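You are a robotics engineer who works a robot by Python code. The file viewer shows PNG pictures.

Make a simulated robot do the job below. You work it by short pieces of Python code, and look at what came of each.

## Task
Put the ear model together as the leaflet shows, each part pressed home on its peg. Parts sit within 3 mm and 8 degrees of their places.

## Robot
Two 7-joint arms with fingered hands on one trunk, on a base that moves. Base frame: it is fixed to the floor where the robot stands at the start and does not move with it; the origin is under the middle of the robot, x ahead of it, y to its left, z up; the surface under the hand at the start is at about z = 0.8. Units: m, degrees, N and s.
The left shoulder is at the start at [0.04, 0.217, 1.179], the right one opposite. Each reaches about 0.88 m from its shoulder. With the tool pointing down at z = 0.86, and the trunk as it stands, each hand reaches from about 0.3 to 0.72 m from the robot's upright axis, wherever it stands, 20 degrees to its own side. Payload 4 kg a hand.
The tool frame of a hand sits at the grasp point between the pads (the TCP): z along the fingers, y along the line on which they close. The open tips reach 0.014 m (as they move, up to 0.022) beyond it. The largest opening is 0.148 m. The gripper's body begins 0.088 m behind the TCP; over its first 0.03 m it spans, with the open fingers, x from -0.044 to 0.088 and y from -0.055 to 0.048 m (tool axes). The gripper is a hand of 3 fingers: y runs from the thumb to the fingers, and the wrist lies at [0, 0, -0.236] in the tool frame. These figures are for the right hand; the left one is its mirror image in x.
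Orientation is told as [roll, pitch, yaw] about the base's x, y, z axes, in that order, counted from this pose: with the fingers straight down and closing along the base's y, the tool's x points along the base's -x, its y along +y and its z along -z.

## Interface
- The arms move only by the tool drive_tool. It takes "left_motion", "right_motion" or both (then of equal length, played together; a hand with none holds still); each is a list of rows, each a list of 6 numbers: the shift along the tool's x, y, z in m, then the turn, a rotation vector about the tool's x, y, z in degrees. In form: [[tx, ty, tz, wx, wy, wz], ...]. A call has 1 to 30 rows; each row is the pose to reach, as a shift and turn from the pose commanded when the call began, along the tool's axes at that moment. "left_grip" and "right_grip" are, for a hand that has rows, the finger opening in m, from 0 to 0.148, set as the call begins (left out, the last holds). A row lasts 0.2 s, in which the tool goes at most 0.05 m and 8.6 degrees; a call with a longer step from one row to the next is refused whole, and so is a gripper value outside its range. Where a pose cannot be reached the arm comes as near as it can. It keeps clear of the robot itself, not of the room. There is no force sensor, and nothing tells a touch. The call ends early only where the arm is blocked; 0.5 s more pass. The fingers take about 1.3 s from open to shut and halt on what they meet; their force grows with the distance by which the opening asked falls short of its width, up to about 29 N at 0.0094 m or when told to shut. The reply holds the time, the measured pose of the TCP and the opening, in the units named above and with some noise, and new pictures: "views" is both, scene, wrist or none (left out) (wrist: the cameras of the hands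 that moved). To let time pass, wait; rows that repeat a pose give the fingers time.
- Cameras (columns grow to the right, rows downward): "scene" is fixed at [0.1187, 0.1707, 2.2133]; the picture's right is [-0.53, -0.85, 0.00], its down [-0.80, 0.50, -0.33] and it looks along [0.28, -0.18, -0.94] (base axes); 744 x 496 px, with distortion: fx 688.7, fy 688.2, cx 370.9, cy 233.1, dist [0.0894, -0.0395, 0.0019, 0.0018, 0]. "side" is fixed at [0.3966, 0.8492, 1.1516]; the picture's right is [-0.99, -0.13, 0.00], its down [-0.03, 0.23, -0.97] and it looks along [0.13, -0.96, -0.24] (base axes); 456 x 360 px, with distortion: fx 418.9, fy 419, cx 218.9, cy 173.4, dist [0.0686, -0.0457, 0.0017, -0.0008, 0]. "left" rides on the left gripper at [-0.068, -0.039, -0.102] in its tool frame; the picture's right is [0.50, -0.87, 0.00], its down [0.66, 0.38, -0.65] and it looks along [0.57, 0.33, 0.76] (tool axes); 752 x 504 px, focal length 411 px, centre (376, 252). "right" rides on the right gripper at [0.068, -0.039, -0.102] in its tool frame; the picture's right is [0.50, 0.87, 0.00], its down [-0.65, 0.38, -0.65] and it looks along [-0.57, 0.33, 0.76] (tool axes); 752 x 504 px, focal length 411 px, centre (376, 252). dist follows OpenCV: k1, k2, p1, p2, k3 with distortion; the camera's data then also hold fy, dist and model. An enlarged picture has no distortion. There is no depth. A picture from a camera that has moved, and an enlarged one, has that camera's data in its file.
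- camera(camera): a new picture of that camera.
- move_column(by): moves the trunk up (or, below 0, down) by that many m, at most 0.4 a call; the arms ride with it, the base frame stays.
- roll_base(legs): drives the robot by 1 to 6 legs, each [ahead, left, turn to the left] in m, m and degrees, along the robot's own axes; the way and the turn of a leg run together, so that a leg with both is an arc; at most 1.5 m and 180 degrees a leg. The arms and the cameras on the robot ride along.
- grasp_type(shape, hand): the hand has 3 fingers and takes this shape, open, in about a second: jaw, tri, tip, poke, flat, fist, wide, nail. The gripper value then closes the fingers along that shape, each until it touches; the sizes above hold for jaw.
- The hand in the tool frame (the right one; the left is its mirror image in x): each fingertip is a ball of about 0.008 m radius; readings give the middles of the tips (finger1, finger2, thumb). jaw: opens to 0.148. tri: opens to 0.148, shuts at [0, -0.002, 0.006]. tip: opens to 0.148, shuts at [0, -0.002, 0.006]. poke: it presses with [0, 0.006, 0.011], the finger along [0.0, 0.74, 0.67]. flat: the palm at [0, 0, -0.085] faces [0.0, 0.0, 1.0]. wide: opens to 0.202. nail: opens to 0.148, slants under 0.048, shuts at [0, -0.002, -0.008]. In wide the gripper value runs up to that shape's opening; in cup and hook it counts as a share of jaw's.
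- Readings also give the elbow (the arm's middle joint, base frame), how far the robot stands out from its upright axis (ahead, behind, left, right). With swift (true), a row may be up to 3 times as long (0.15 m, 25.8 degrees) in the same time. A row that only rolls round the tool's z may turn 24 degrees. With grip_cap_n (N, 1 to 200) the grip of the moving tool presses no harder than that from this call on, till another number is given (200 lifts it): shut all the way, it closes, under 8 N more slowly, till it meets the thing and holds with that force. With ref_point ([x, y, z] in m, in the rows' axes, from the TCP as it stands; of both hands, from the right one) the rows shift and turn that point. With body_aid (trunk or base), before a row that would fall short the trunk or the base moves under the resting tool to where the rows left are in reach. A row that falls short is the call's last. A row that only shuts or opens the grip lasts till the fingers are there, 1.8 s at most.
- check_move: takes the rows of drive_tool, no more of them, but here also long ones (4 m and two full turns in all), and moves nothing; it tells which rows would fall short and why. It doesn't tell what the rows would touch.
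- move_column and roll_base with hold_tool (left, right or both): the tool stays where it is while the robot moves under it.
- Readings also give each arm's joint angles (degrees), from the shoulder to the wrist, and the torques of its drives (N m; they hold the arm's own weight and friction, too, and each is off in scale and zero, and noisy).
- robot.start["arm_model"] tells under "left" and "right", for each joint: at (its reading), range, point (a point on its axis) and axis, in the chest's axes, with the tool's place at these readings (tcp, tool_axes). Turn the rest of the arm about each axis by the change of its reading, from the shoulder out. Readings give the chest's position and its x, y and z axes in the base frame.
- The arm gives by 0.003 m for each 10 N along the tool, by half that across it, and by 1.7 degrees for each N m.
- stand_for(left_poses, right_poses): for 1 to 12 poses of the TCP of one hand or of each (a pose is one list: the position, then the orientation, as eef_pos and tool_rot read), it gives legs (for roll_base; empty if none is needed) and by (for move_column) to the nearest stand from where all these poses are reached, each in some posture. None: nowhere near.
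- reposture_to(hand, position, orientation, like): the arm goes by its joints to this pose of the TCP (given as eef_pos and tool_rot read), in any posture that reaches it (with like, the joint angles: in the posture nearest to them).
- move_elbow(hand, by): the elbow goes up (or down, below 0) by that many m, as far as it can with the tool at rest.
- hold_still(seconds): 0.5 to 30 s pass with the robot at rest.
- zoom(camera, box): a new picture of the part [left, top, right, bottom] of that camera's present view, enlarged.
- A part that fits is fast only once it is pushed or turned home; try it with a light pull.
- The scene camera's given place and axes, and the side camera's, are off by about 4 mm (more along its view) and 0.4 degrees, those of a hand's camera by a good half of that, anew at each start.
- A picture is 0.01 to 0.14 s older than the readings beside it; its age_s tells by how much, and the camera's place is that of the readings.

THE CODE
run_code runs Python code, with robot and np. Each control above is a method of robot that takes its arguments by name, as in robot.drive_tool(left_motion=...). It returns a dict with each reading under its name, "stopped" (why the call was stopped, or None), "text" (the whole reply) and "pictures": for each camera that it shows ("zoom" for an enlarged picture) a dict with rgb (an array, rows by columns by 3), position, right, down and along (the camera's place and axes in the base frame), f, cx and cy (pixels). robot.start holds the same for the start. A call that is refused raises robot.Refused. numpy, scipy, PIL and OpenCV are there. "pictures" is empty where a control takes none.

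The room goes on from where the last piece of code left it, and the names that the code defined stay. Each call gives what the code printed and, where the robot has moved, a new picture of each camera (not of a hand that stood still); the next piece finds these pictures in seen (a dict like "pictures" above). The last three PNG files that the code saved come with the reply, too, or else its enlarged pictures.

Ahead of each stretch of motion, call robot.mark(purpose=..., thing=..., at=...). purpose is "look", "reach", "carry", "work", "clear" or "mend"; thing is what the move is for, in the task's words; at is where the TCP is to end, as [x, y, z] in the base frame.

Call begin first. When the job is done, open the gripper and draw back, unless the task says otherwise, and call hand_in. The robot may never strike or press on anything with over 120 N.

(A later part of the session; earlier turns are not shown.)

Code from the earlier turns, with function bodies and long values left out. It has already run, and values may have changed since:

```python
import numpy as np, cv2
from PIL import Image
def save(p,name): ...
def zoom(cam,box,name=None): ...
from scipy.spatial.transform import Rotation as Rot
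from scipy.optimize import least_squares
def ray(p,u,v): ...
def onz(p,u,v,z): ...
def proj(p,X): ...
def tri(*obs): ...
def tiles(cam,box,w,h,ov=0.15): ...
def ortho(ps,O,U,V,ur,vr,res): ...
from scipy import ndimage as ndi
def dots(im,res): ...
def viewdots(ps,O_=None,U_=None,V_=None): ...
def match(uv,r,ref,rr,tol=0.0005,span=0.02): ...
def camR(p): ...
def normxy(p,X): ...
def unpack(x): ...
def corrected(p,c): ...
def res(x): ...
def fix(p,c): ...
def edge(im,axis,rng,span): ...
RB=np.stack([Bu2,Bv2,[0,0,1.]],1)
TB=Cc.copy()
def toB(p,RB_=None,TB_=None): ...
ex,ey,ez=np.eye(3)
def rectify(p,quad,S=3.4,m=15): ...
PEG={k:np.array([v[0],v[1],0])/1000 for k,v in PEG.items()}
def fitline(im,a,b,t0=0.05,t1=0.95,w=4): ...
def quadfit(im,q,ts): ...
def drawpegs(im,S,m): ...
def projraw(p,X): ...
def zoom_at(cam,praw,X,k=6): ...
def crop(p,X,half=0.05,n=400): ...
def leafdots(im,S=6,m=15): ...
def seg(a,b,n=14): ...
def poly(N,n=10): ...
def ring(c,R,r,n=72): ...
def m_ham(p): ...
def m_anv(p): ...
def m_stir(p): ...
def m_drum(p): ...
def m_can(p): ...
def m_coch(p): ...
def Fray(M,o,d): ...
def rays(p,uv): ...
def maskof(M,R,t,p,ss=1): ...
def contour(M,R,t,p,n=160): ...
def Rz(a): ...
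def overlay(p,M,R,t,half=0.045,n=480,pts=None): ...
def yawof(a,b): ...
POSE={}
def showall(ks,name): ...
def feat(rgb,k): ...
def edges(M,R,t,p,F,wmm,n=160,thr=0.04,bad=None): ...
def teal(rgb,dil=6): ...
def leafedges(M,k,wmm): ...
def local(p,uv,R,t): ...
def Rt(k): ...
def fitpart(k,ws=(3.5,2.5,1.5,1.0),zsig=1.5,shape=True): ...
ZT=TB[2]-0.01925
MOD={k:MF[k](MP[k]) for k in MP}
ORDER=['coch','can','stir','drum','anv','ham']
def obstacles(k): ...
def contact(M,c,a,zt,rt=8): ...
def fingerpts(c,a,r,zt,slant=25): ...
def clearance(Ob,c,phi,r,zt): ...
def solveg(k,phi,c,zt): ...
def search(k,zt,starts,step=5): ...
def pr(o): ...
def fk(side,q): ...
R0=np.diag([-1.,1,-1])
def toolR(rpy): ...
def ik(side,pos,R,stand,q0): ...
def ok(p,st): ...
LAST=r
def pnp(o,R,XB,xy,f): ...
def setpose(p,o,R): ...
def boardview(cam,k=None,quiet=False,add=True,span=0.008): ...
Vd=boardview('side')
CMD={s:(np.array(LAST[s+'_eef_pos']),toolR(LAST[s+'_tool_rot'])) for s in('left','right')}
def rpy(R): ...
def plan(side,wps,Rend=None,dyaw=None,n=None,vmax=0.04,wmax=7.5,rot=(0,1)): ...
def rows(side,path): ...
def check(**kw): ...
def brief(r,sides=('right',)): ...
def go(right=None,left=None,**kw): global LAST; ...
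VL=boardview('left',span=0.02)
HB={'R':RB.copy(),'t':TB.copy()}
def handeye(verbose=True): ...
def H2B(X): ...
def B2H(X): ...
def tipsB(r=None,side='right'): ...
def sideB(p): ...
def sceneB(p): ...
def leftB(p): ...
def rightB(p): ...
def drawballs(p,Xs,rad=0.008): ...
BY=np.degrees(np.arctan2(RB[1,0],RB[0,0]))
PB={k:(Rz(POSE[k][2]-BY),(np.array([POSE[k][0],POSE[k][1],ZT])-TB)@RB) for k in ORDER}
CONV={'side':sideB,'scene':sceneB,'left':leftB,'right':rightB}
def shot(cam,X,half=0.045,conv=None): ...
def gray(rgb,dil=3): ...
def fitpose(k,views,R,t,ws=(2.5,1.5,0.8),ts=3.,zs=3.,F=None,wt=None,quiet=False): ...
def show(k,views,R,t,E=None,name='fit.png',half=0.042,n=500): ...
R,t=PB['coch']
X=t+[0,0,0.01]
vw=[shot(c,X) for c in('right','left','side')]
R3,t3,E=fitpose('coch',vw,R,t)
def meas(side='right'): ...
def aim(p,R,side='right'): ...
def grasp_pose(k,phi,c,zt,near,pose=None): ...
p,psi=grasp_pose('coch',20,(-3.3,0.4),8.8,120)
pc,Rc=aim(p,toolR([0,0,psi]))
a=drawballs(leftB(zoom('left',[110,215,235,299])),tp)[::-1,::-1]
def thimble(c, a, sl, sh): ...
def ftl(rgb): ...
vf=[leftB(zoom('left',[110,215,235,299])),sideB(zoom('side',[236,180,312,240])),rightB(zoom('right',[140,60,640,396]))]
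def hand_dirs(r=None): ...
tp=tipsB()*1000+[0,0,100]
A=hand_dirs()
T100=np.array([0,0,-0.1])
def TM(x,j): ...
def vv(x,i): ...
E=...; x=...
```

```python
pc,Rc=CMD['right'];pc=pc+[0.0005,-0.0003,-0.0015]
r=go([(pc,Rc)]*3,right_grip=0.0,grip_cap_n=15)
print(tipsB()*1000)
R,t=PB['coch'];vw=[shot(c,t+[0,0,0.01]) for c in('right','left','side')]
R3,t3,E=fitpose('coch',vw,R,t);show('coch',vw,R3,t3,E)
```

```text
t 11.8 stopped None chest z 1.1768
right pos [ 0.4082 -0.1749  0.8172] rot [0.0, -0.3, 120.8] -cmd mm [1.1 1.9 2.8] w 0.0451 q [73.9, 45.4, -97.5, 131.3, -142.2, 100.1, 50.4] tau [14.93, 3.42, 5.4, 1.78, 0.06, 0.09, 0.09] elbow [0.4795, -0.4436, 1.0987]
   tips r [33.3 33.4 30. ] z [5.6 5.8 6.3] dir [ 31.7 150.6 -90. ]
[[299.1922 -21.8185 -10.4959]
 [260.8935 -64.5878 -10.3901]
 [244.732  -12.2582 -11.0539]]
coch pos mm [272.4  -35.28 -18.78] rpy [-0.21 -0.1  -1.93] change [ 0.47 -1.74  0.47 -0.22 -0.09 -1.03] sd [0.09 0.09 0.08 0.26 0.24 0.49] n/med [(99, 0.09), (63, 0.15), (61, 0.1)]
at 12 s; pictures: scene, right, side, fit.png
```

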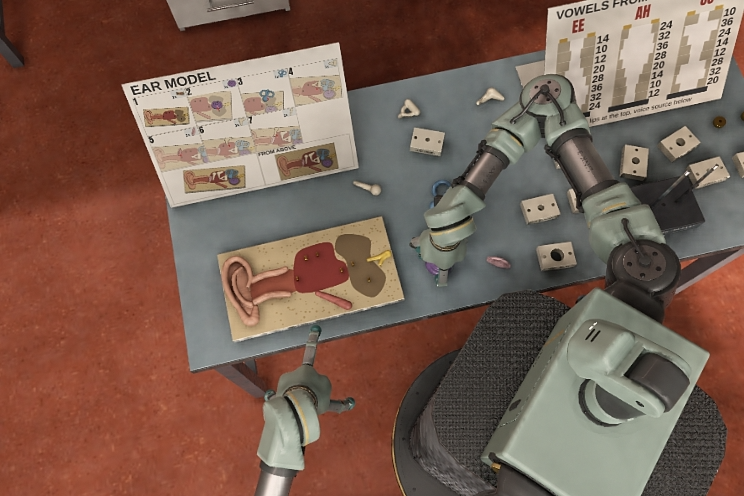

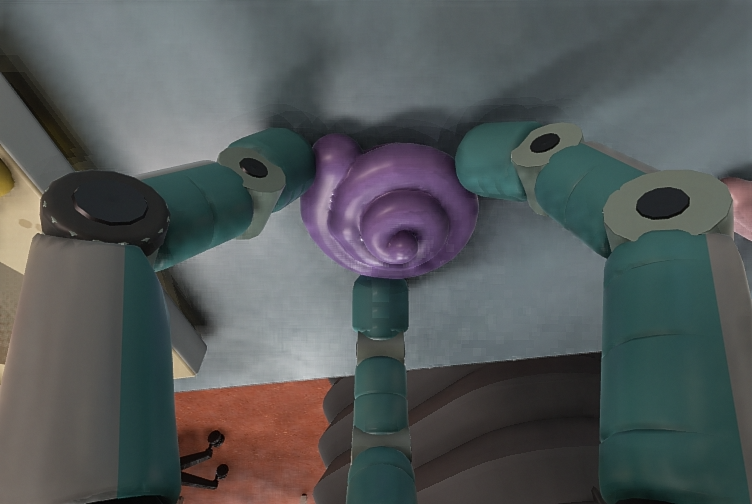

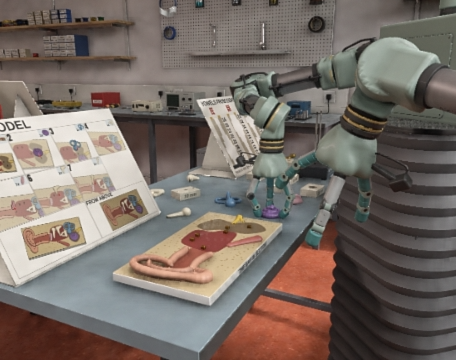

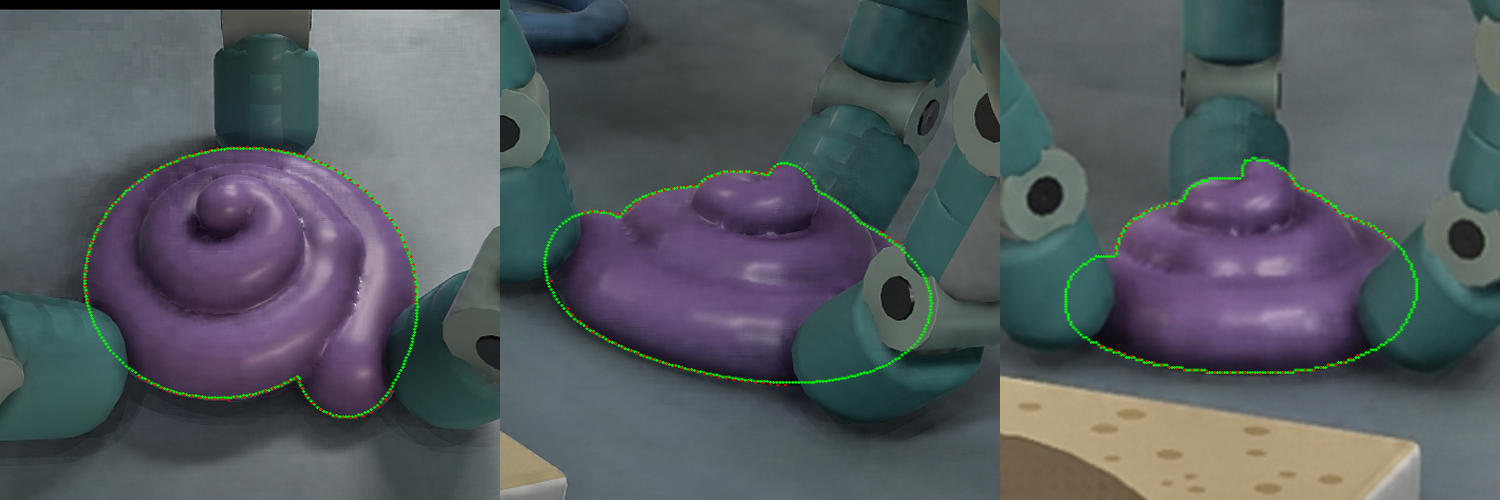

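```python
def toolB(r=None):
    r=r or LAST;return H2B(r['right_eef_pos']),HB['R'].T@toolR(r['right_tool_rot'])
def move_for(R,t,Rg,tg):
    # commanded pose that takes the held part from (R,t) to (Rg,tg), all in the board frame
    pb,Rb=toolB();D=Rg@R.T;pn=tg+D@(pb-t);pc,Rc=CMD['right']
    return pc+HB['R']@(pn-pb),HB['R']@D@HB['R'].T@Rc
def inhand(R,t):
    pb,Rb=toolB();return Rb.T@R,Rb.T@(t-pb)
def predicted(ih):
    pb,Rb=toolB();return Rb@ih[0],pb+Rb@ih[1]
IH=inhand(R3,t3);print(IH[1]*1000)
pc,Rc=move_for(R3,t3,np.eye(3),PEG['coch']+[0,0,0.013]);p0=CMD['right'][0]
path=plan('right',[p0+[0,0,0.07],p0+[0,0,0.10],pc+[0,0,0.055],pc],Rend=Rc,vmax=0.028)
print(np.array([H2B(p)*1000 for p,_ in path]).round(0))
robot.mark(purpose='carry',thing='cochlea',at=(pc-[0,0,0.013]).tolist())
r=go(path)
V=boardview('right');handeye()
R,t=predicted(IH);vw=[shot('right',t+[0,0,0.01],conv=lambda p:setpose(p,V['o'],V['R']))]+[shot(c,t+[0,0,0.01]) for c in('left','side')]
R3,t3,E=fitpose('coch',vw,R,t);show('coch',vw,R3,t3,E);print('off peg',(t3-PEG['coch'])*1000,'in hand',inhand(R3,t3)[1]*1000)
```

```text
[ 0.6605  5.9905 14.0331]
[[270. -32.  -2.]
 [269. -32.  15.]
 [265. -32.  40.]
 [249. -33.  61.]
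 [224. -33.  71.]
 [197. -34.  72.]
 [170. -34.  68.]
 [145. -35.  59.]
 [124. -35.  44.]
 [116. -35.  30.]
 [115. -35.  24.]]
t 14.7 stopped None chest z 1.1771
right pos [ 0.4535 -0.0263  0.8546] rot [-0.2, -0.2, 122.7] -cmd mm [0.3 3.  8.4] w 0.0085 q [80.5, 23.7, -93.3, 105.5, -132.6, 102.7, 41.9] tau [15.18, 0.96, 4.19, 0.6, -0.02, 0.06, -0.02] elbow [0.5019, -0.302, 1.1155]
   tips r [ 9.1 14.3 10.7] z [2.  6.  5.8] dir [ 24.  147.3 -93.2]
right dots 15 of 18 res px 0.05 sd [0.18 0.22 0.09] [0.08  0.051 0.021] vs model mm [ 0.27 -4.35 -2.14] deg [ 0.1  -0.    0.01]
board [ 2.22  0.17  1.91  0.03 -0.01  0.06] sd [0.69 0.59 1.44 0.06 0.06 0.11] old [ 2.03  1.4   1.62  0.08 -0.04  0.03]
right [-1.78  2.9   3.61  0.2  -0.08  0.  ] left [-0.99  0.22 -1.1   0.08 -0.02 -0.04]
   right [ 0.09  0.29 -0.35 -0.04  0.01  0.02]
   left [-0.37 -1.01  0.09 -0.06  0.04 -0.01]
   right [-0.33 -0.01  0.16  0.01  0.04 -0.  ]
   left [-0.18 -0.84 -0.15 -0.07 -0.03 -0.02]
   right [ 0.58  0.11 -0.54  0.07  0.16 -0.02]
   right [ 0.23  0.21  0.6   0.03  0.07 -0.  ]
coch pos mm [119.01 -34.89  15.57] rpy [-5.4  -2.03 11.86] change [ 1.45  4.17 -2.85 -5.18 -2.55 11.78] sd [0.39 0.67 0.41 1.02 0.74 3.73] n/med [(3, 0.07), (12, 0.39), (53, 0.13)]
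off peg [ 1.1133  3.1603 15.5715] in hand [ 4.828   4.5076 16.8713]
at 15 s; pictures: scene, right, side, fit.png
```

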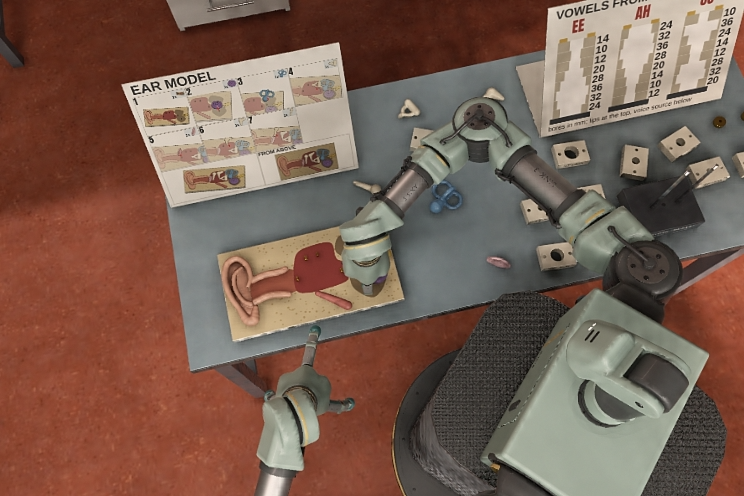

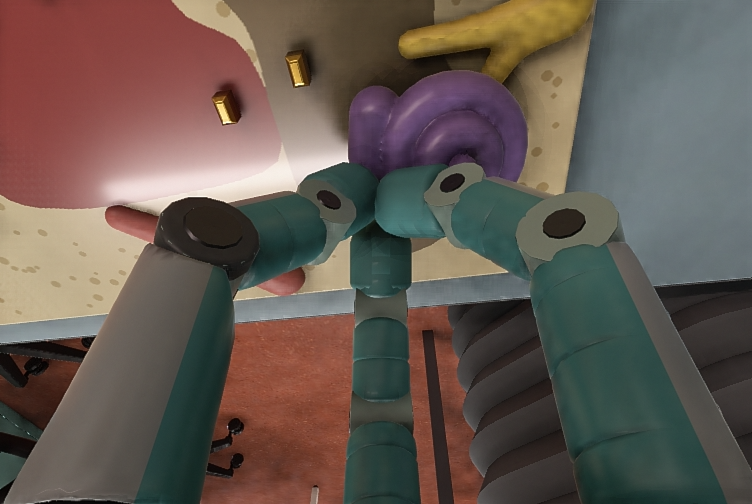

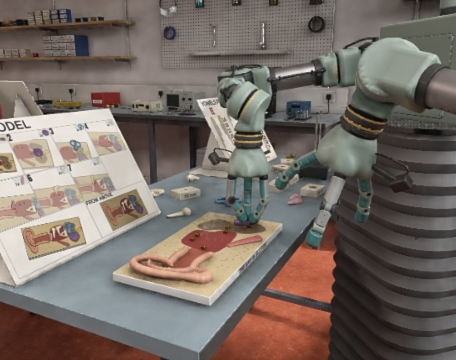

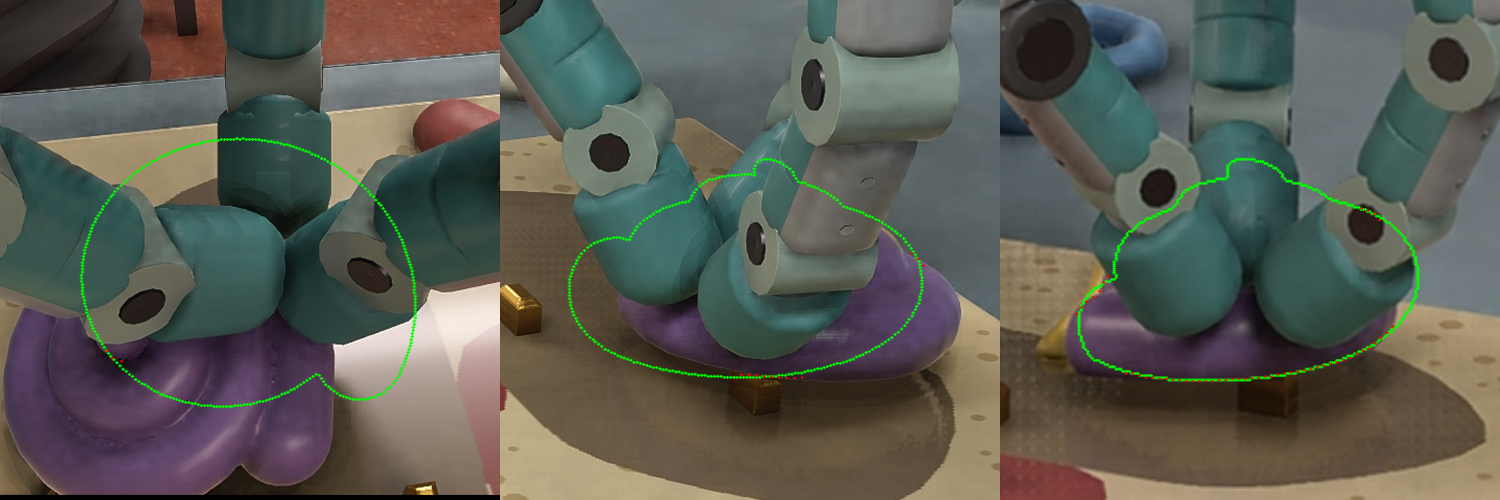

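```python
X=PEG['coch']+[0.015,0,0.01]
a=shot('left',X,0.06);b=shot('side',X,0.06);c=shot('right',X,0.06)
Image.fromarray(np.asarray(a['rgb'])[::-1,::-1]).save('a.png');save(b,'b.png');Image.fromarray(np.asarray(c['rgb'])[::-1,::-1]).save('c.png')
print(tipsB()*1000)
```

```text
[[120.6266 -31.6714  30.4343]
 [110.9917 -49.9925  26.4855]
 [103.8128 -29.5726  26.7061]]
at 15 s; pictures: a.png, b.png, c.png
```

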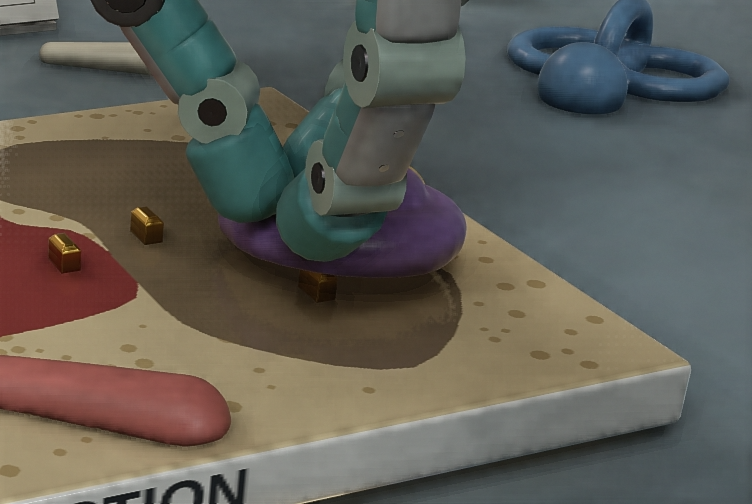

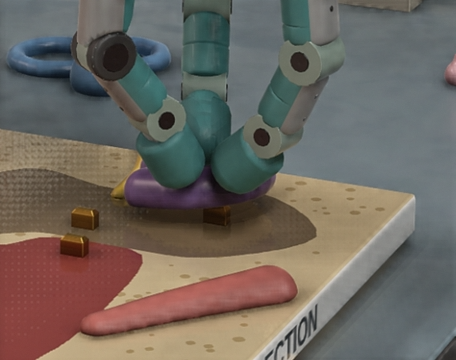

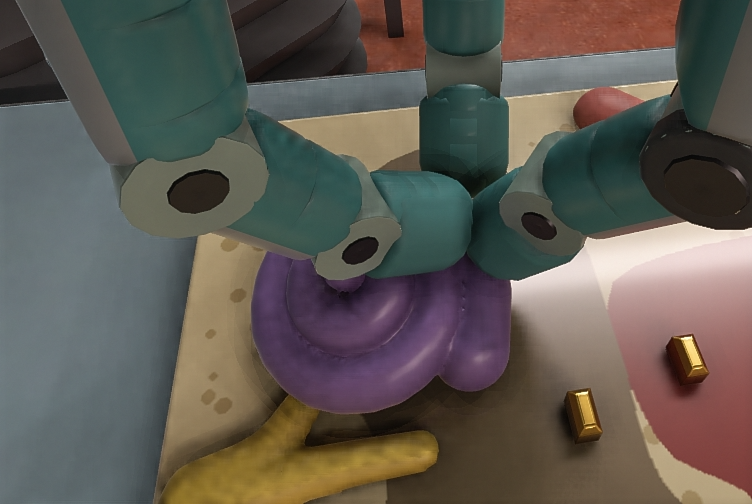

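```python
robot.mark(purpose='mend',thing='cochlea',at=(CMD['right'][0]+[0,0,0.04]).tolist())
pc,Rc=CMD['right']
r=go([(pc+[0,0,d],Rc) for d in(0.004,0.010,0.018,0.026)])
pc,Rc=CMD['right']
r=go([(pc+[0.002*i,-0.004*i,0.004*i],Rc) for i in(1,2,3)],right_grip=0.074)
a=shot('left',X,0.06);b=shot('side',X,0.06);c=shot('right',X,0.06)
Image.fromarray(np.asarray(a['rgb'])[::-1,::-1]).save('a.png');save(b,'b.png');Image.fromarray(np.asarray(c['rgb'])[::-1,::-1]).save('c.png')
```

```text
t 16.2 stopped None chest z 1.1773
right pos [ 0.451  -0.027   0.8738] rot [-0.2, -0.1, 122.7] -cmd mm [-2.2  2.3  1.6] w 0.0 q [82.7, 23.9, -92.5, 106.9, -131.2, 104.5, 42.1] tau [19.89, 0.2, 6.95, 1.24, 0.0, 0.09, -0.07] elbow [0.5014, -0.3032, 1.1324]
   tips r [5.6 6.4 6.4] z [4.5 6.2 6.3] dir [ 32.6 144.6 -81.9]
t 18.0 stopped None chest z 1.1774
right pos [ 0.4578 -0.0389  0.8848] rot [-0.1, -0.1, 122.7] -cmd mm [-1.4  2.4  0.6] w 0.0742 q [83.9, 26.0, -92.2, 108.3, -130.2, 105.0, 40.9] tau [18.98, 0.92, 7.02, 0.68, -0.1, -0.21, 0.0] elbow [0.5023, -0.3177, 1.1407]
   tips r [44.4 45.2 45. ] z [6.4 6.4 6.3] dir [ 30.3 151.5 -90.6]
at 18 s; pictures: scene, right, side, a.png, b.png, c.png
```

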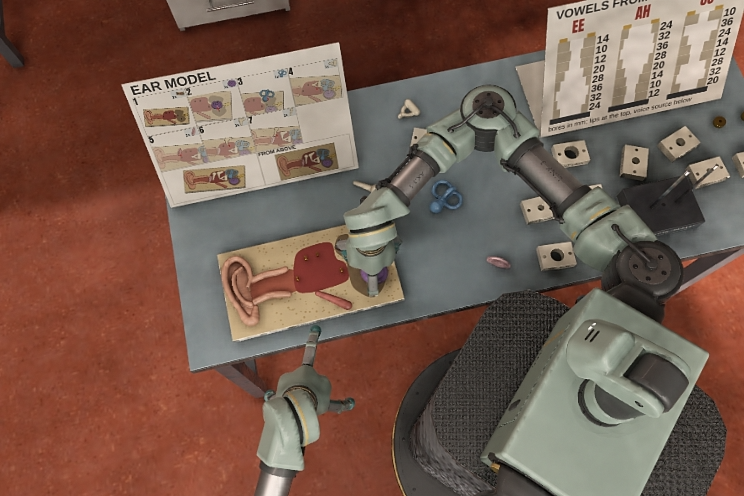

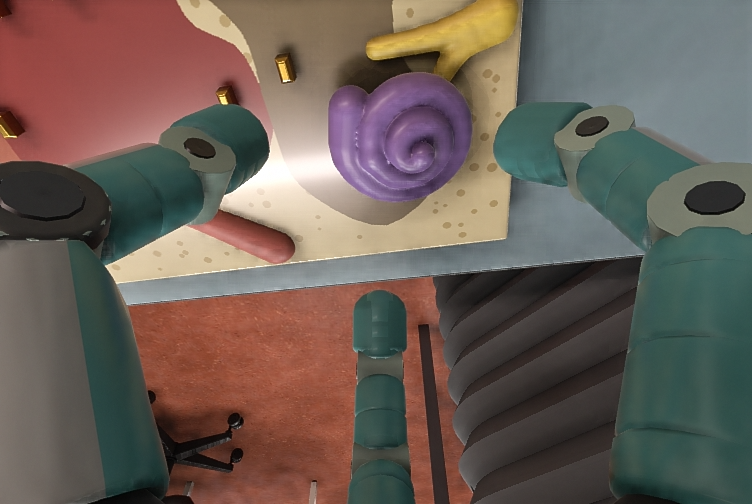

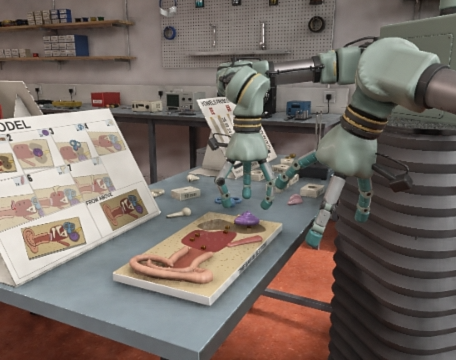

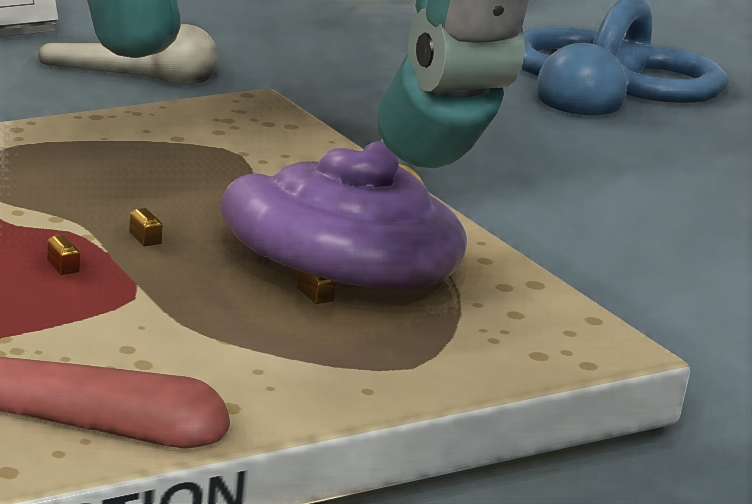

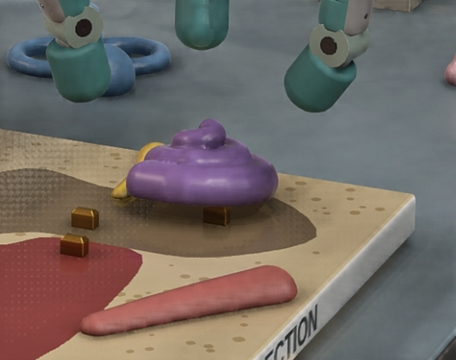

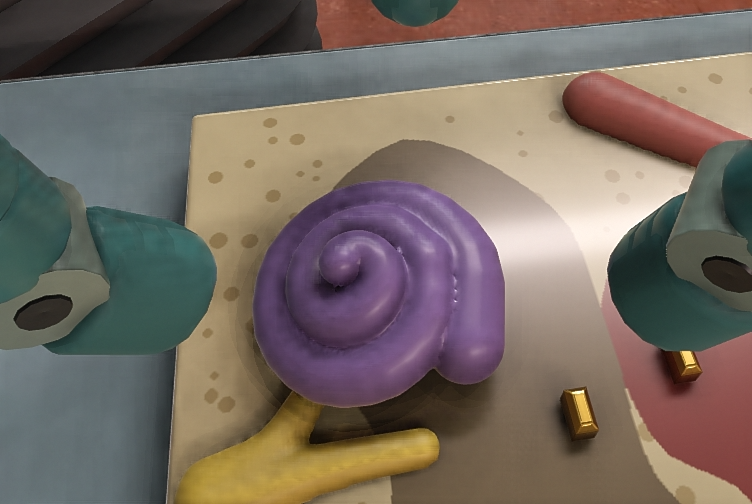

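```python
def cmpview(a,b): print(a['cam'],'apparent shift of board centre mm',((b['o']+b['R']@(a['R'].T@(-a['o'])))*1000).round(2),'deg',np.degrees(Rot.from_matrix(b['R']@a['R'].T).as_rotvec()).round(3))
VL0,Vd0=VL,Vd
VL=boardview('left',add=False);Vd=boardview('side');cmpview(VL0,VL);cmpview(Vd0,Vd)
V=boardview('right');handeye()
feat0=feat
def feat(rgb,k):
    f=cv2.GaussianBlur(np.asarray(rgb,np.float32),(0,0),0.8);R,G,B=f[...,0],f[...,1],f[...,2];s=(R+G+B)/3+25
    if k=='coch': return np.clip((B-G)/s,0.0,.28)/.28
    return feat0(rgb,k)
def views3(X,half=0.045,cams=('right','left','side')):
    return [shot(c,X,half,conv=(lambda p:setpose(p,V['o'],V['R'])) if c=='right' else None) for c in cams]
vw=views3(np.array([0.133,-0.03,0.015]))
R=Rot.from_euler('xyz',[0,8,10],degrees=True).as_matrix();t=np.array([0.133,-0.029,0.006])
R3,t3,E=fitpose('coch',vw,R,t,ws=(7,5,3,2,1),ts=15,zs=6);show('coch',vw,R3,t3,E)
```

```text
left dots 105 of 117 res px 0.05 sd [0.03 0.03 0.02] [0.005 0.005 0.003] vs model mm [-0.57 -4.8  -0.45] deg [ 0.04  0.01 -0.01]
side dots 92 of 103 res px 0.08 sd [0.16 0.17 0.13] [0.01 0.01 0.01] vs model mm [ 0.27 -0.16  0.47] deg [-0.02  0.03  0.02]
left apparent shift of board centre mm [-0.3 -0.3  0. ] deg [ 0.019 -0.028 -0.009]
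side apparent shift of board centre mm [-0.01 -0.01  0.01] deg [-0.004  0.001 -0.001]
right dots 23 of 25 res px 0.06 sd [0.1  0.14 0.04] [0.042 0.026 0.013] vs model mm [-0.66 -4.05 -1.64] deg [ 0.02 -0.01  0.07]
board [ 2.22 -0.12  1.91  0.03 -0.    0.05] sd [0.65 0.55 1.44 0.05 0.06 0.11] old [ 1.85  1.23  1.57  0.08 -0.03  0.04]
right [-1.96  2.65  3.55  0.21 -0.07 -0.01] left [-0.96  0.28 -1.    0.08 -0.02 -0.04]
   right [ 0.07  0.24 -0.39 -0.05  0.01  0.02]
   left [-0.31 -0.79  0.1  -0.07  0.04 -0.02]
   right [-0.29 -0.01  0.06 -0.    0.04  0.02]
   left [-0.12 -0.65 -0.18 -0.08 -0.04 -0.01]
   right [ 0.91  0.44 -0.65  0.06  0.14  0.01]
   right [0.53 0.56 0.49 0.03 0.05 0.02]
   right [-0.45 -0.5   0.3  -0.01  0.06 -0.06]
coch pos mm [133.21 -25.7    4.51] rpy [ 0.93 11.06 14.08] change [ 0.21  3.3  -1.49  0.26  3.18  3.93] sd [0.08 0.08 0.07 0.23 0.2  0.5 ] n/med [(113, 0.14), (109, 0.13), (122, 0.14)]
at 18 s; pictures: fit.png
```

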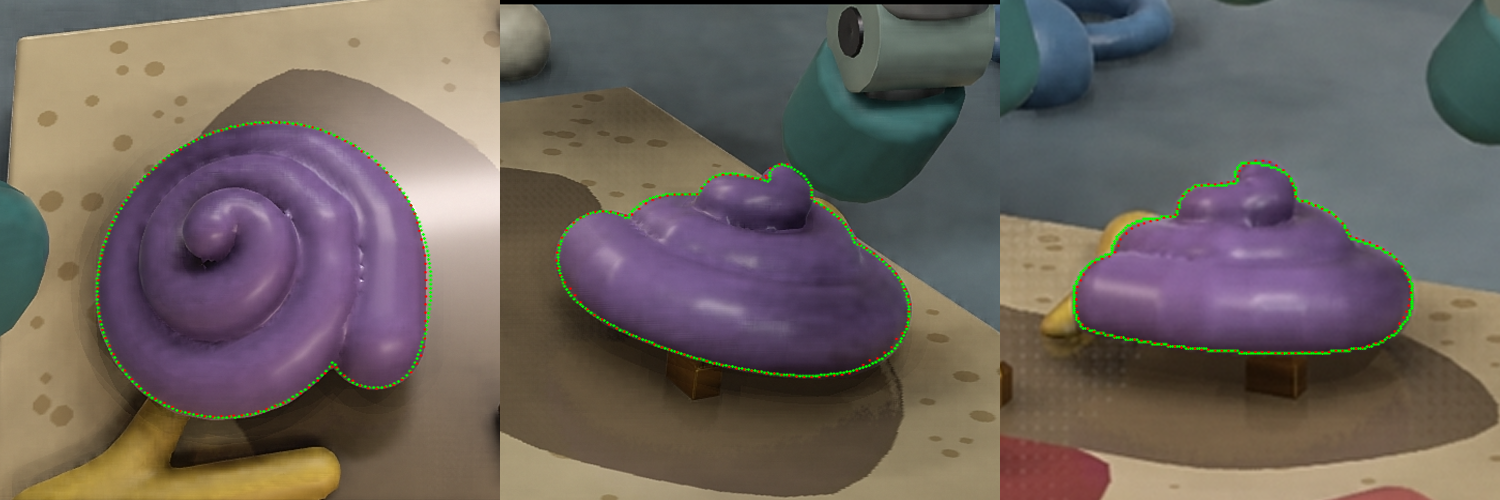

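```python
PC=(R3.copy(),t3.copy())
TDIR=np.radians([30,150,-90])
def slant(j,r): return (32+0.5*(45-r)) if j<2 else (14+0.55*(45-r))
def fingerM(j,r,z=6.,full=True):
    # spheres (mm) of finger j in a frame with z up, origin at the TCP, x,y as the tool's -x,+y
    a=np.pi-TDIR[j];c=np.array([r*np.cos(a),r*np.sin(a),-z]);M=thimble(c,a,slant(j,r),[1.8,2.7,10.2,7.9])
    if full:
        s=np.radians(slant(j,r));up=np.array([np.sin(s)*np.cos(a),np.sin(s)*np.sin(a),np.cos(s)]);M=np.vstack([M,M[-16:]+np.r_[up*3,0.3],np.r_[M[:16,:3].mean(0)+up*19,8.5]])
    return M
def place(M,R,t): return np.c_[M[:,:3]@R.T+t,M[:,3]]
def gap(A,B):
    d=np.linalg.norm(A[:,None,:3]-B[None,:,:3],axis=-1)-A[:,3:]-B[None,:,3];i,j=np.unravel_index(d.argmin(),d.shape);n=A[i,:3]-B[j,:3];return d[i,j],n/np.linalg.norm(n)
def closeon(M,Rh,th,j,r0=52):
    r=r0
    for it in range(60):
        g,n=gap(place(fingerM(j,r),Rh,th),M)
        if g<0.03 or r<4: break
        r-=max(g,0.05)
    a=np.pi-TDIR[j];nl=Rh.T@n
    return r,np.degrees(np.arcsin(nl[2])),(np.degrees(np.arctan2(nl[1],nl[0])-a)+180)%360-180
def evalg(k,Rh,th,envs,r0=52):
    # Rh,th: hand (z up frame) in the part's frame, mm. envs: name -> (R,t of the part, obstacles, floor, extra opening)
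    out=[closeon(MOD[k],Rh,th,j,r0) for j in range(3)];print(' r',[round(o[0],1) for o in out],'up',[round(o[1]) for o in out],'lat',[round(o[2]) for o in out])
    for name,(R,t,Ob,fl,op) in envs.items():
        Fm=[place(place(fingerM(j,out[j][0]+op),Rh,th),R,t) for j in range(3)]
        print('  ',name,'floor',[round((F[:,2]-F[:,3]).min()-fl,1) for F in Fm],'obst',[round(gap(F,Ob)[0],1) for F in Fm])
    return out
def handR(thumbdir,tilt=0,tiltdir=0):
    ax=np.array([np.sin(np.radians(tiltdir)),-np.cos(np.radians(tiltdir)),0]);return Rot.from_rotvec(ax*np.radians(tilt)).as_matrix()@Rz(thumbdir+90)
Ob=obstacles('coch')+np.r_[PEG['coch']*1000,0]
envs={'pick':(PC[0],PC[1]*1000,Ob,0,0),'pick open':(PC[0],PC[1]*1000,Ob,0,5),'seated':(np.eye(3),PEG['coch']*1000,Ob,0,0),'seated open':(np.eye(3),PEG['coch']*1000,Ob,0,3)}
print('failed grasp');evalg('coch',handR(140),np.array([-3.3,0.4,14.7]),{'table':(np.eye(3),np.zeros(3),Ob,0,0)})
for td,tl,tdir,z in [(92,4.5,32,14.3),(92,5,10,14.0),(88,5.5,10,14.0),(96,5,0,14.0)]:
    print(td,tl,tdir,z);evalg('coch',handR(td,tl,tdir),np.array([-1.8,-3.3,z]),envs)
```

```text
failed grasp
 r [np.float64(34.5), np.float64(34.2), np.float64(34.7)] up [11, 19, 25] lat [6, -1, 3]
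   table floor [np.float64(0.5), np.float64(0.5), np.float64(2.0)] obst [np.float64(14.5), np.float64(3.0), np.float64(-1.3)]
92 4.5 32 14.3
 r [np.float64(32.3), np.float64(33.3), np.float64(33.2)] up [17, 13, 8] lat [-2, 5, 5]
   pick floor [np.float64(-0.6), np.float64(7.5), np.float64(8.3)] obst [np.float64(20.5), np.float64(31.8), np.float64(2.0)]
   pick open floor [np.float64(-1.0), np.float64(8.1), np.float64(8.9)] obst [np.float64(24.2), np.float64(28.3), np.float64(3.6)]
   seated floor [np.float64(1.5), np.float64(-3.0), np.float64(3.0)] obst [np.float64(34.7), np.float64(5.0), np.float64(4.3)]
   seated open floor [np.float64(1.7), np.float64(-3.1), np.float64(3.2)] obst [np.float64(36.1), np.float64(2.5), np.float64(3.1)]
92 5 10 14.0
 r [np.float64(32.0), np.float64(33.4), np.float64(33.4)] up [18, 12, 5] lat [-2, 6, 5]
   pick floor [np.float64(0.2), np.float64(7.1), np.float64(7.1)] obst [np.float64(20.6), np.float64(31.5), np.float64(0.8)]
   pick open floor [np.float64(-0.1), np.float64(7.7), np.float64(7.4)] obst [np.float64(24.3), np.float64(28.0), np.float64(2.4)]
   seated floor [np.float64(2.2), np.float64(-3.3), np.float64(1.7)] obst [np.float64(34.8), np.float64(4.8), np.float64(3.5)]
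   seated open floor [np.float64(2.6), np.float64(-3.5), np.float64(1.8)] obst [np.float64(36.2), np.float64(2.3), np.float64(2.2)]
88 5.5 10 14.0
 r [np.float64(31.8), np.float64(33.7), np.float64(33.7)] up [18, 11, 6] lat [-3, 5, 3]
   pick floor [np.float64(0.5), np.float64(7.1), np.float64(6.9)] obst [np.float64(22.1), np.float64(30.4), np.float64(0.5)]
   pick open floor [np.float64(0.2), np.float64(7.6), np.float64(7.2)] obst [np.float64(25.8), np.float64(26.8), np.float64(2.3)]
   seated floor [np.float64(2.3), np.float64(-3.8), np.float64(2.0)] obst [np.float64(36.9), np.float64(5.2), np.float64(1.9)]
   seated open floor [np.float64(2.6), np.float64(-3.9), np.float64(2.2)] obst [np.float64(38.4), np.float64(2.8), np.float64(0.4)]
96 5 0 14.0
 r [np.float64(32.0), np.float64(33.0), np.float64(33.7)] up [18, 12, 17] lat [-2, 8, -42]
   pick floor [np.float64(0.4), np.float64(7.2), np.float64(6.8)] obst [np.float64(19.1), np.float64(33.0), np.float64(0.9)]
   pick open floor [np.float64(0.1), np.float64(7.8), np.float64(7.1)] obst [np.float64(22.7), np.float64(29.7), np.float64(2.6)]
   seated floor [np.float64(2.6), np.float64(-2.9), np.float64(0.9)] obst [np.float64(32.7), np.float64(5.0), np.float64(4.9)]
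   seated open floor [np.float64(3.0), np.float64(-3.0), np.float64(1.0)] obst [np.float64(34.0), np.float64(2.5), np.float64(3.9)]
at 18 s; pictures: none, as the robot has not moved
```

```python
def handpose_from(Rp,tp_,Rh,th):
    return B2H(tp_+Rp@np.array(th)/1000),HB['R']@Rp@Rh@R0
def hand_in_part(Rp,tp_):
    pb,Rb=toolB();return Rp.T@Rb@R0,Rp.T@(pb-tp_)*1000
G=(handR(90,5.2,10),np.array([-1.8,-3.3,14.1]))
p,Rg=handpose_from(*PC,*G);print(p,rpy(Rg))
pc,Rc=aim(p,Rg);up=-Rg[:,2]
path=plan('right',[pc+up*0.042,pc+up*0.03,pc],Rend=Rc,n=11,rot=(0,0.65))
robot.mark(purpose='mend',thing='cochlea',at=p.tolist())
r=go(path,right_grip=0.062)
V=boardview('right');VL=boardview('left',add=False,quiet=True)
vw=views3(PC[1]+[0,0,0.01],0.06);R3,t3,E=fitpose('coch',vw,*PC,ts=15);show('coch',vw,R3,t3,E,half=0.058)
Rh,th=hand_in_part(R3,t3);print(th,Rot.from_matrix(Rh@G[0].T).as_rotvec()*57.3)
evalg('coch',Rh,th,envs)
```

```text
[ 0.4529 -0.05    0.8407] [-1.8109 -5.9717 85.4938]
t 20.6 stopped None chest z 1.1774
right pos [ 0.4541 -0.0514  0.8434] rot [-2.3, -6.1, 85.7] -cmd mm [-0.2  1.   3.2] w 0.0632 q [72.4, 30.8, -86.1, 114.3, -143.3, 104.6, 78.7] tau [17.27, 1.74, 6.56, 1.7, -0.24, -0.2, 0.03] elbow [0.4947, -0.3517, 1.0812]
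   tips r [38.6 37.8 38.9] z [4.7 5.9 6.5] dir [ 31.2 149.3 -91. ]
right dots 50 of 53 res px 0.06 sd [0.04 0.03 0.02] [0.009 0.011 0.008] vs model mm [-0.72 -3.72 -0.99] deg [-0.04 -0.05  0.06]
coch pos mm [133.2  -25.63   4.61] rpy [ 1.5 10.9 15.1] change [-0.01  0.07  0.1   0.58 -0.01  0.91] sd [0.09 0.1  0.08 0.31 0.23 0.61] n/med [(106, 0.16), (78, 0.11), (85, 0.21)]
[-1.0345 -1.935  16.8433] [ 0.0695  0.2656 -0.7625]
 r [np.float64(30.7), np.float64(34.3), np.float64(31.7)] up [29, 23, 17] lat [1, 4, 1]
   pick floor [np.float64(3.0), np.float64(10.1), np.float64(9.4)] obst [np.float64(20.7), np.float64(32.9), np.float64(2.9)]
   pick open floor [np.float64(2.6), np.float64(10.7), np.float64(9.8)] obst [np.float64(24.4), np.float64(29.4), np.float64(4.5)]
   seated floor [np.float64(4.8), np.float64(-0.6), np.float64(4.6)] obst [np.float64(34.9), np.float64(7.0), np.float64(3.9)]
   seated open floor [np.float64(5.1), np.float64(-0.7), np.float64(4.8)] obst [np.float64(36.4), np.float64(4.7), np.float64(2.5)]
at 21 s; pictures: scene, right, side, fit.png
```

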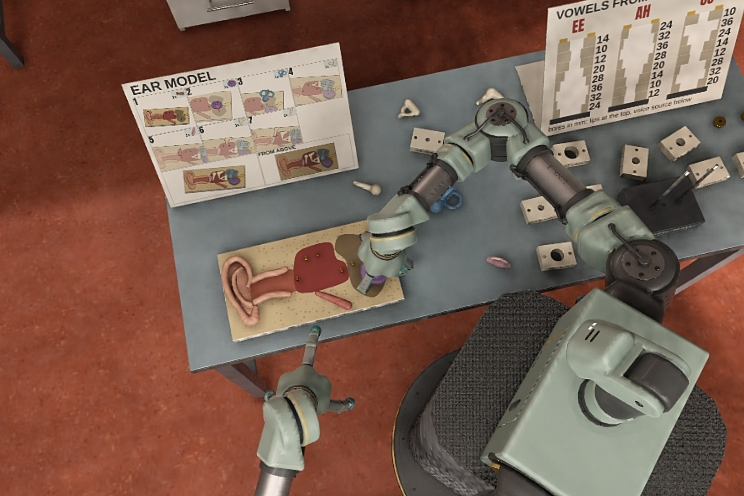

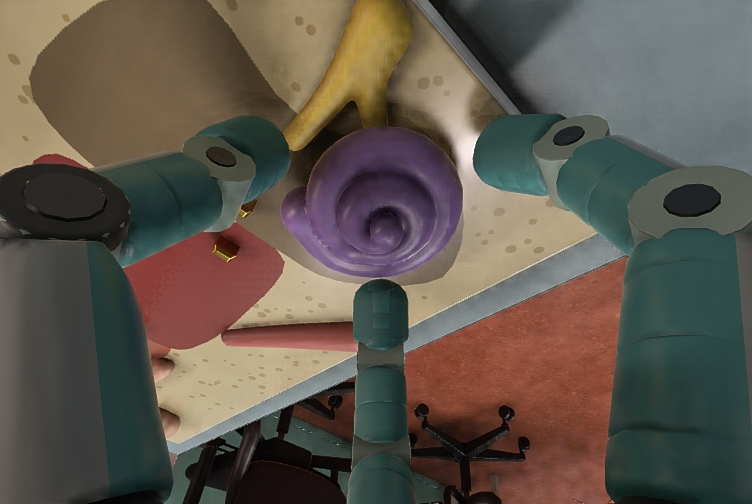

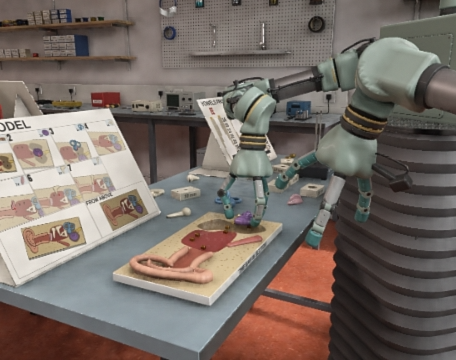

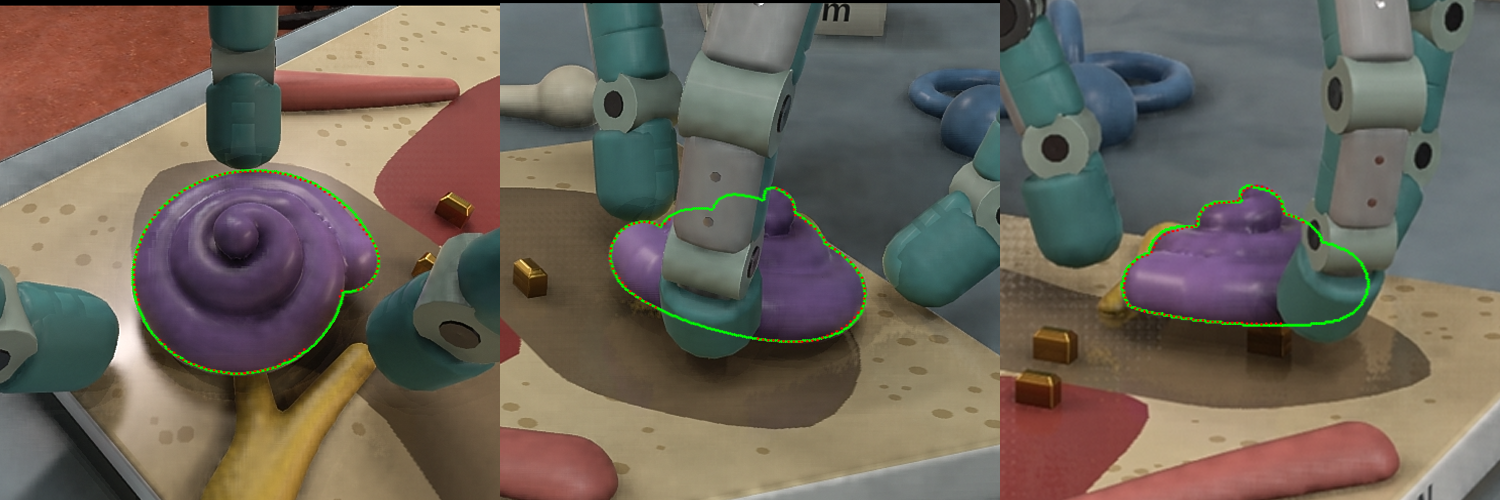

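```python
handeye(False)
def fitfingers(views,name='ff.png',sl0=None,ws=(2.5,1.5,0.8)):
    pb,Rb=toolB();Rh=Rb@R0;tips=np.array(LAST['right_fingertips'])*1000*[-1,1,-1];rs=np.hypot(tips[:,0],tips[:,1]);A=np.arctan2(tips[:,1],tips[:,0])
    Ft=[ftl(p['rgb']) for p in views];T=pb-Rh@[0,0,0.1];out=[];ims=[np.asarray(p['rgb']).copy() for p in views]
    for j in range(3):
        s0_=slant(j,rs[j]) if sl0 is None else sl0[j];x=np.array([0,0,0,s0_])
        o_=np.array([np.cos(A[j]),np.sin(A[j]),0]);tg=np.array([-o_[1],o_[0],0])
        TMj=lambda x:thimble(tips[j]+[0,0,100]+x[0]*o_+x[1]*tg+x[2]*ez,A[j],x[3],[1.8,2.7,10.2,7.9])
        for w in ws:
            E=[];M=TMj(x);b=M[:16,:3].mean(0);u3=(M[-16:,:3].mean(0)-b)
            for p,F in zip(views,Ft):
                e=edges(M,Rh,T,p,F,w,80,thr=0.07)
                if len(e):
                    o,d=local(p,e,Rh,T);C=M[None,:,:3]-o[:,None];dd=np.linalg.norm(np.cross(C,d[:,None]),axis=-1);i=dd.argmin(1)
                    tt=(C[np.arange(len(e)),i]*d).sum(1);hit=o+d*tt[:,None];e=e[(hit-b)@u3/8<7]
                E.append(e)
            def f(x):
                r=np.concatenate([np.zeros(0)]+[Fray(TMj(x),*local(p,e,Rh,T)) for p,e in zip(views,E) if len(e)]);return np.r_[r/0.25/(1+(r/0.3)**2)**.4,x[:3]/2,(x[3]-s0_)/8]
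            x=least_squares(f,x,max_nfev=12).x
        M=place(TMj(x),Rh,T*1000);out.append(M)
        print('finger',j,'r',rs[j].round(1),'offset out,tan,up',x[:3].round(2),'slant',x[3].round(1),'model',round(slant(j,rs[j]),1),'lowest z',(M[:,2]-M[:,3]).min().round(2),[len(e) for e in E])
        for im,p,e in zip(ims,views,E):
            for q in contour(TMj(x),Rh,T,p,80)[0]: cv2.circle(im,tuple(q.astype(int)),1,(255,255,0),-1)
            for q in e: cv2.circle(im,tuple(q.round().astype(int)),1,(255,0,0),-1)
    ims=[cv2.resize(im[::-1,::-1] if p['down'][2]>0 else im,None,fx=420/im.shape[0],fy=420/im.shape[0]) for im,p in zip(ims,views)];Image.fromarray(np.hstack(ims)).save(name)
    return out
FM=fitfingers(vw);print([round(gap(F,Ob)[0],1) for F in FM])
Rh,th=hand_in_part(*PC);print(th)
```

```text
finger 0 r 38.6 offset out,tan,up [-0.29  1.85 -0.69] slant 40.8 model 35.2 lowest z 2.43 [47, 53, 8]
finger 1 r 37.8 offset out,tan,up [-0.46 -0.6   0.21] slant 33.8 model 35.6 lowest z 10.58 [49, 55, 51]
finger 2 r 38.9 offset out,tan,up [ 0.68 -1.63  0.93] slant 19.4 model 17.4 lowest z 10.53 [42, 54, 53]
[np.float64(26.0), np.float64(31.7), np.float64(6.2)]
[-0.9957 -2.1066 16.7903]
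at 21 s; pictures: ff.png
```

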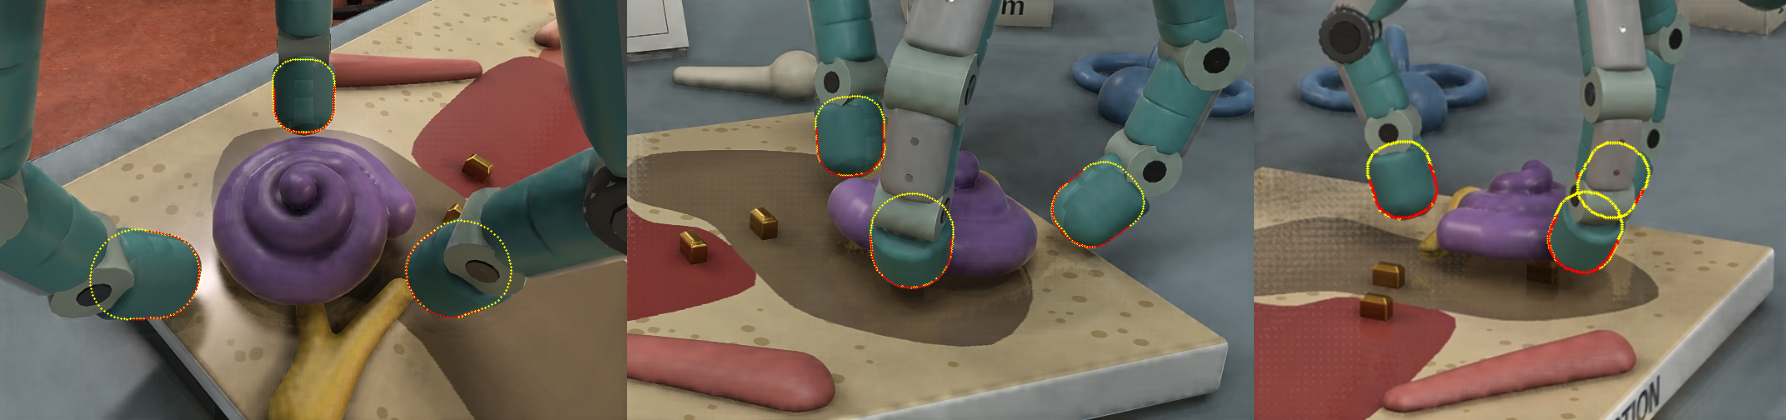

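```python
pc,Rc=CMD['right'];d=HB['R']@PC[0]@(np.array([-1.8,-3.3,14.4])-th)/1000;print(d)
r=go([(pc+d,Rc)]*2)
r=go([CMD['right']],right_grip=0.0,grip_cap_n=3)
V=boardview('right');VL=boardview('left',add=False,quiet=True)
vw=views3(PC[1]+[0,0,0.01],0.06);R3,t3,E=fitpose('coch',vw,*PC,ts=15);show('coch',vw,R3,t3,E,half=0.058)
Rh,th=hand_in_part(R3,t3);print(th,Rot.from_matrix(Rh@G[0].T).as_rotvec()*57.3)
def contacts(k,FM,R,t):
    pb,Rb=toolB();M=place(MOD[k],R,t*1000)
    for F in FM:
        g,n=gap(F,M);print('   gap',round(g,2),'up angle',round(np.degrees(np.arcsin(-n@Rb[:,2])),1),'lowest in part',(((F[:,:3]-t*1000)@R)[:,2]-F[:,3]).min().round(1))
FM=fitfingers(vw);contacts('coch',FM,R3,t3)
```

```text
[-0.0011  0.0013 -0.0022]
t 21.1 stopped None chest z 1.1773
right pos [ 0.4527 -0.0492  0.8407] rot [-2.3, -6.1, 85.7] -cmd mm [-0.6  1.8  2.7] w 0.0632 q [72.2, 30.4, -86.2, 114.1, -143.5, 104.5, 78.9] tau [17.5, 1.25, 6.67, 1.41, -0.25, -0.17, 0.08] elbow [0.4916, -0.3528, 1.079]
   tips r [38.6 37.8 38.9] z [4.7 5.9 6.5] dir [ 31.2 149.3 -91. ]
t 22.4 stopped None chest z 1.1773
right pos [ 0.4525 -0.049   0.8407] rot [-2.3, -6.1, 85.7] -cmd mm [-0.8  2.   2.7] w 0.0488 q [72.2, 30.4, -86.2, 114.1, -143.5, 104.5, 78.9] tau [17.38, 2.05, 6.94, 1.15, -0.13, -0.08, -0.02] elbow [0.4916, -0.3528, 1.079]
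   tips r [30.7 31.9 31.5] z [5.1 6.2 6.3] dir [ 28.8 150.5 -91.5]
right dots 45 of 47 res px 0.06 sd [0.04 0.03 0.02] [0.009 0.011 0.008] vs model mm [-1.22 -2.76 -1.18] deg [-0.03 -0.09  0.06]
coch pos mm [133.44 -25.95   4.46] rpy [-0.04 11.25  8.55] change [ 0.23 -0.25 -0.05 -0.97  0.   -5.35] sd [0.1  0.11 0.09 0.5  0.24 1.76] n/med [(82, 0.09), (57, 0.14), (70, 0.1)]
[-2.5485 -3.873  13.7468] [ 0.3282 -0.0006  5.6902]
finger 0 r 30.7 offset out,tan,up [-0.08  1.17  0.61] slant 46.4 model 39.1 lowest z 1.01 [44, 44, 6]
finger 1 r 31.9 offset out,tan,up [-1.34 -0.29  1.18] slant 39.8 model 38.5 lowest z 7.6 [31, 51, 49]
finger 2 r 31.5 offset out,tan,up [ 0.77 -2.17  1.62] slant 24.6 model 21.4 lowest z 7.96 [41, 15, 43]
   gap -1.27 up angle 24.4 lowest in part 2.8
   gap -1.43 up angle 15.7 lowest in part -2.8
   gap -0.98 up angle 10.4 lowest in part 2.8
at 22 s; pictures: scene, right, side, fit.png, ff.png
```

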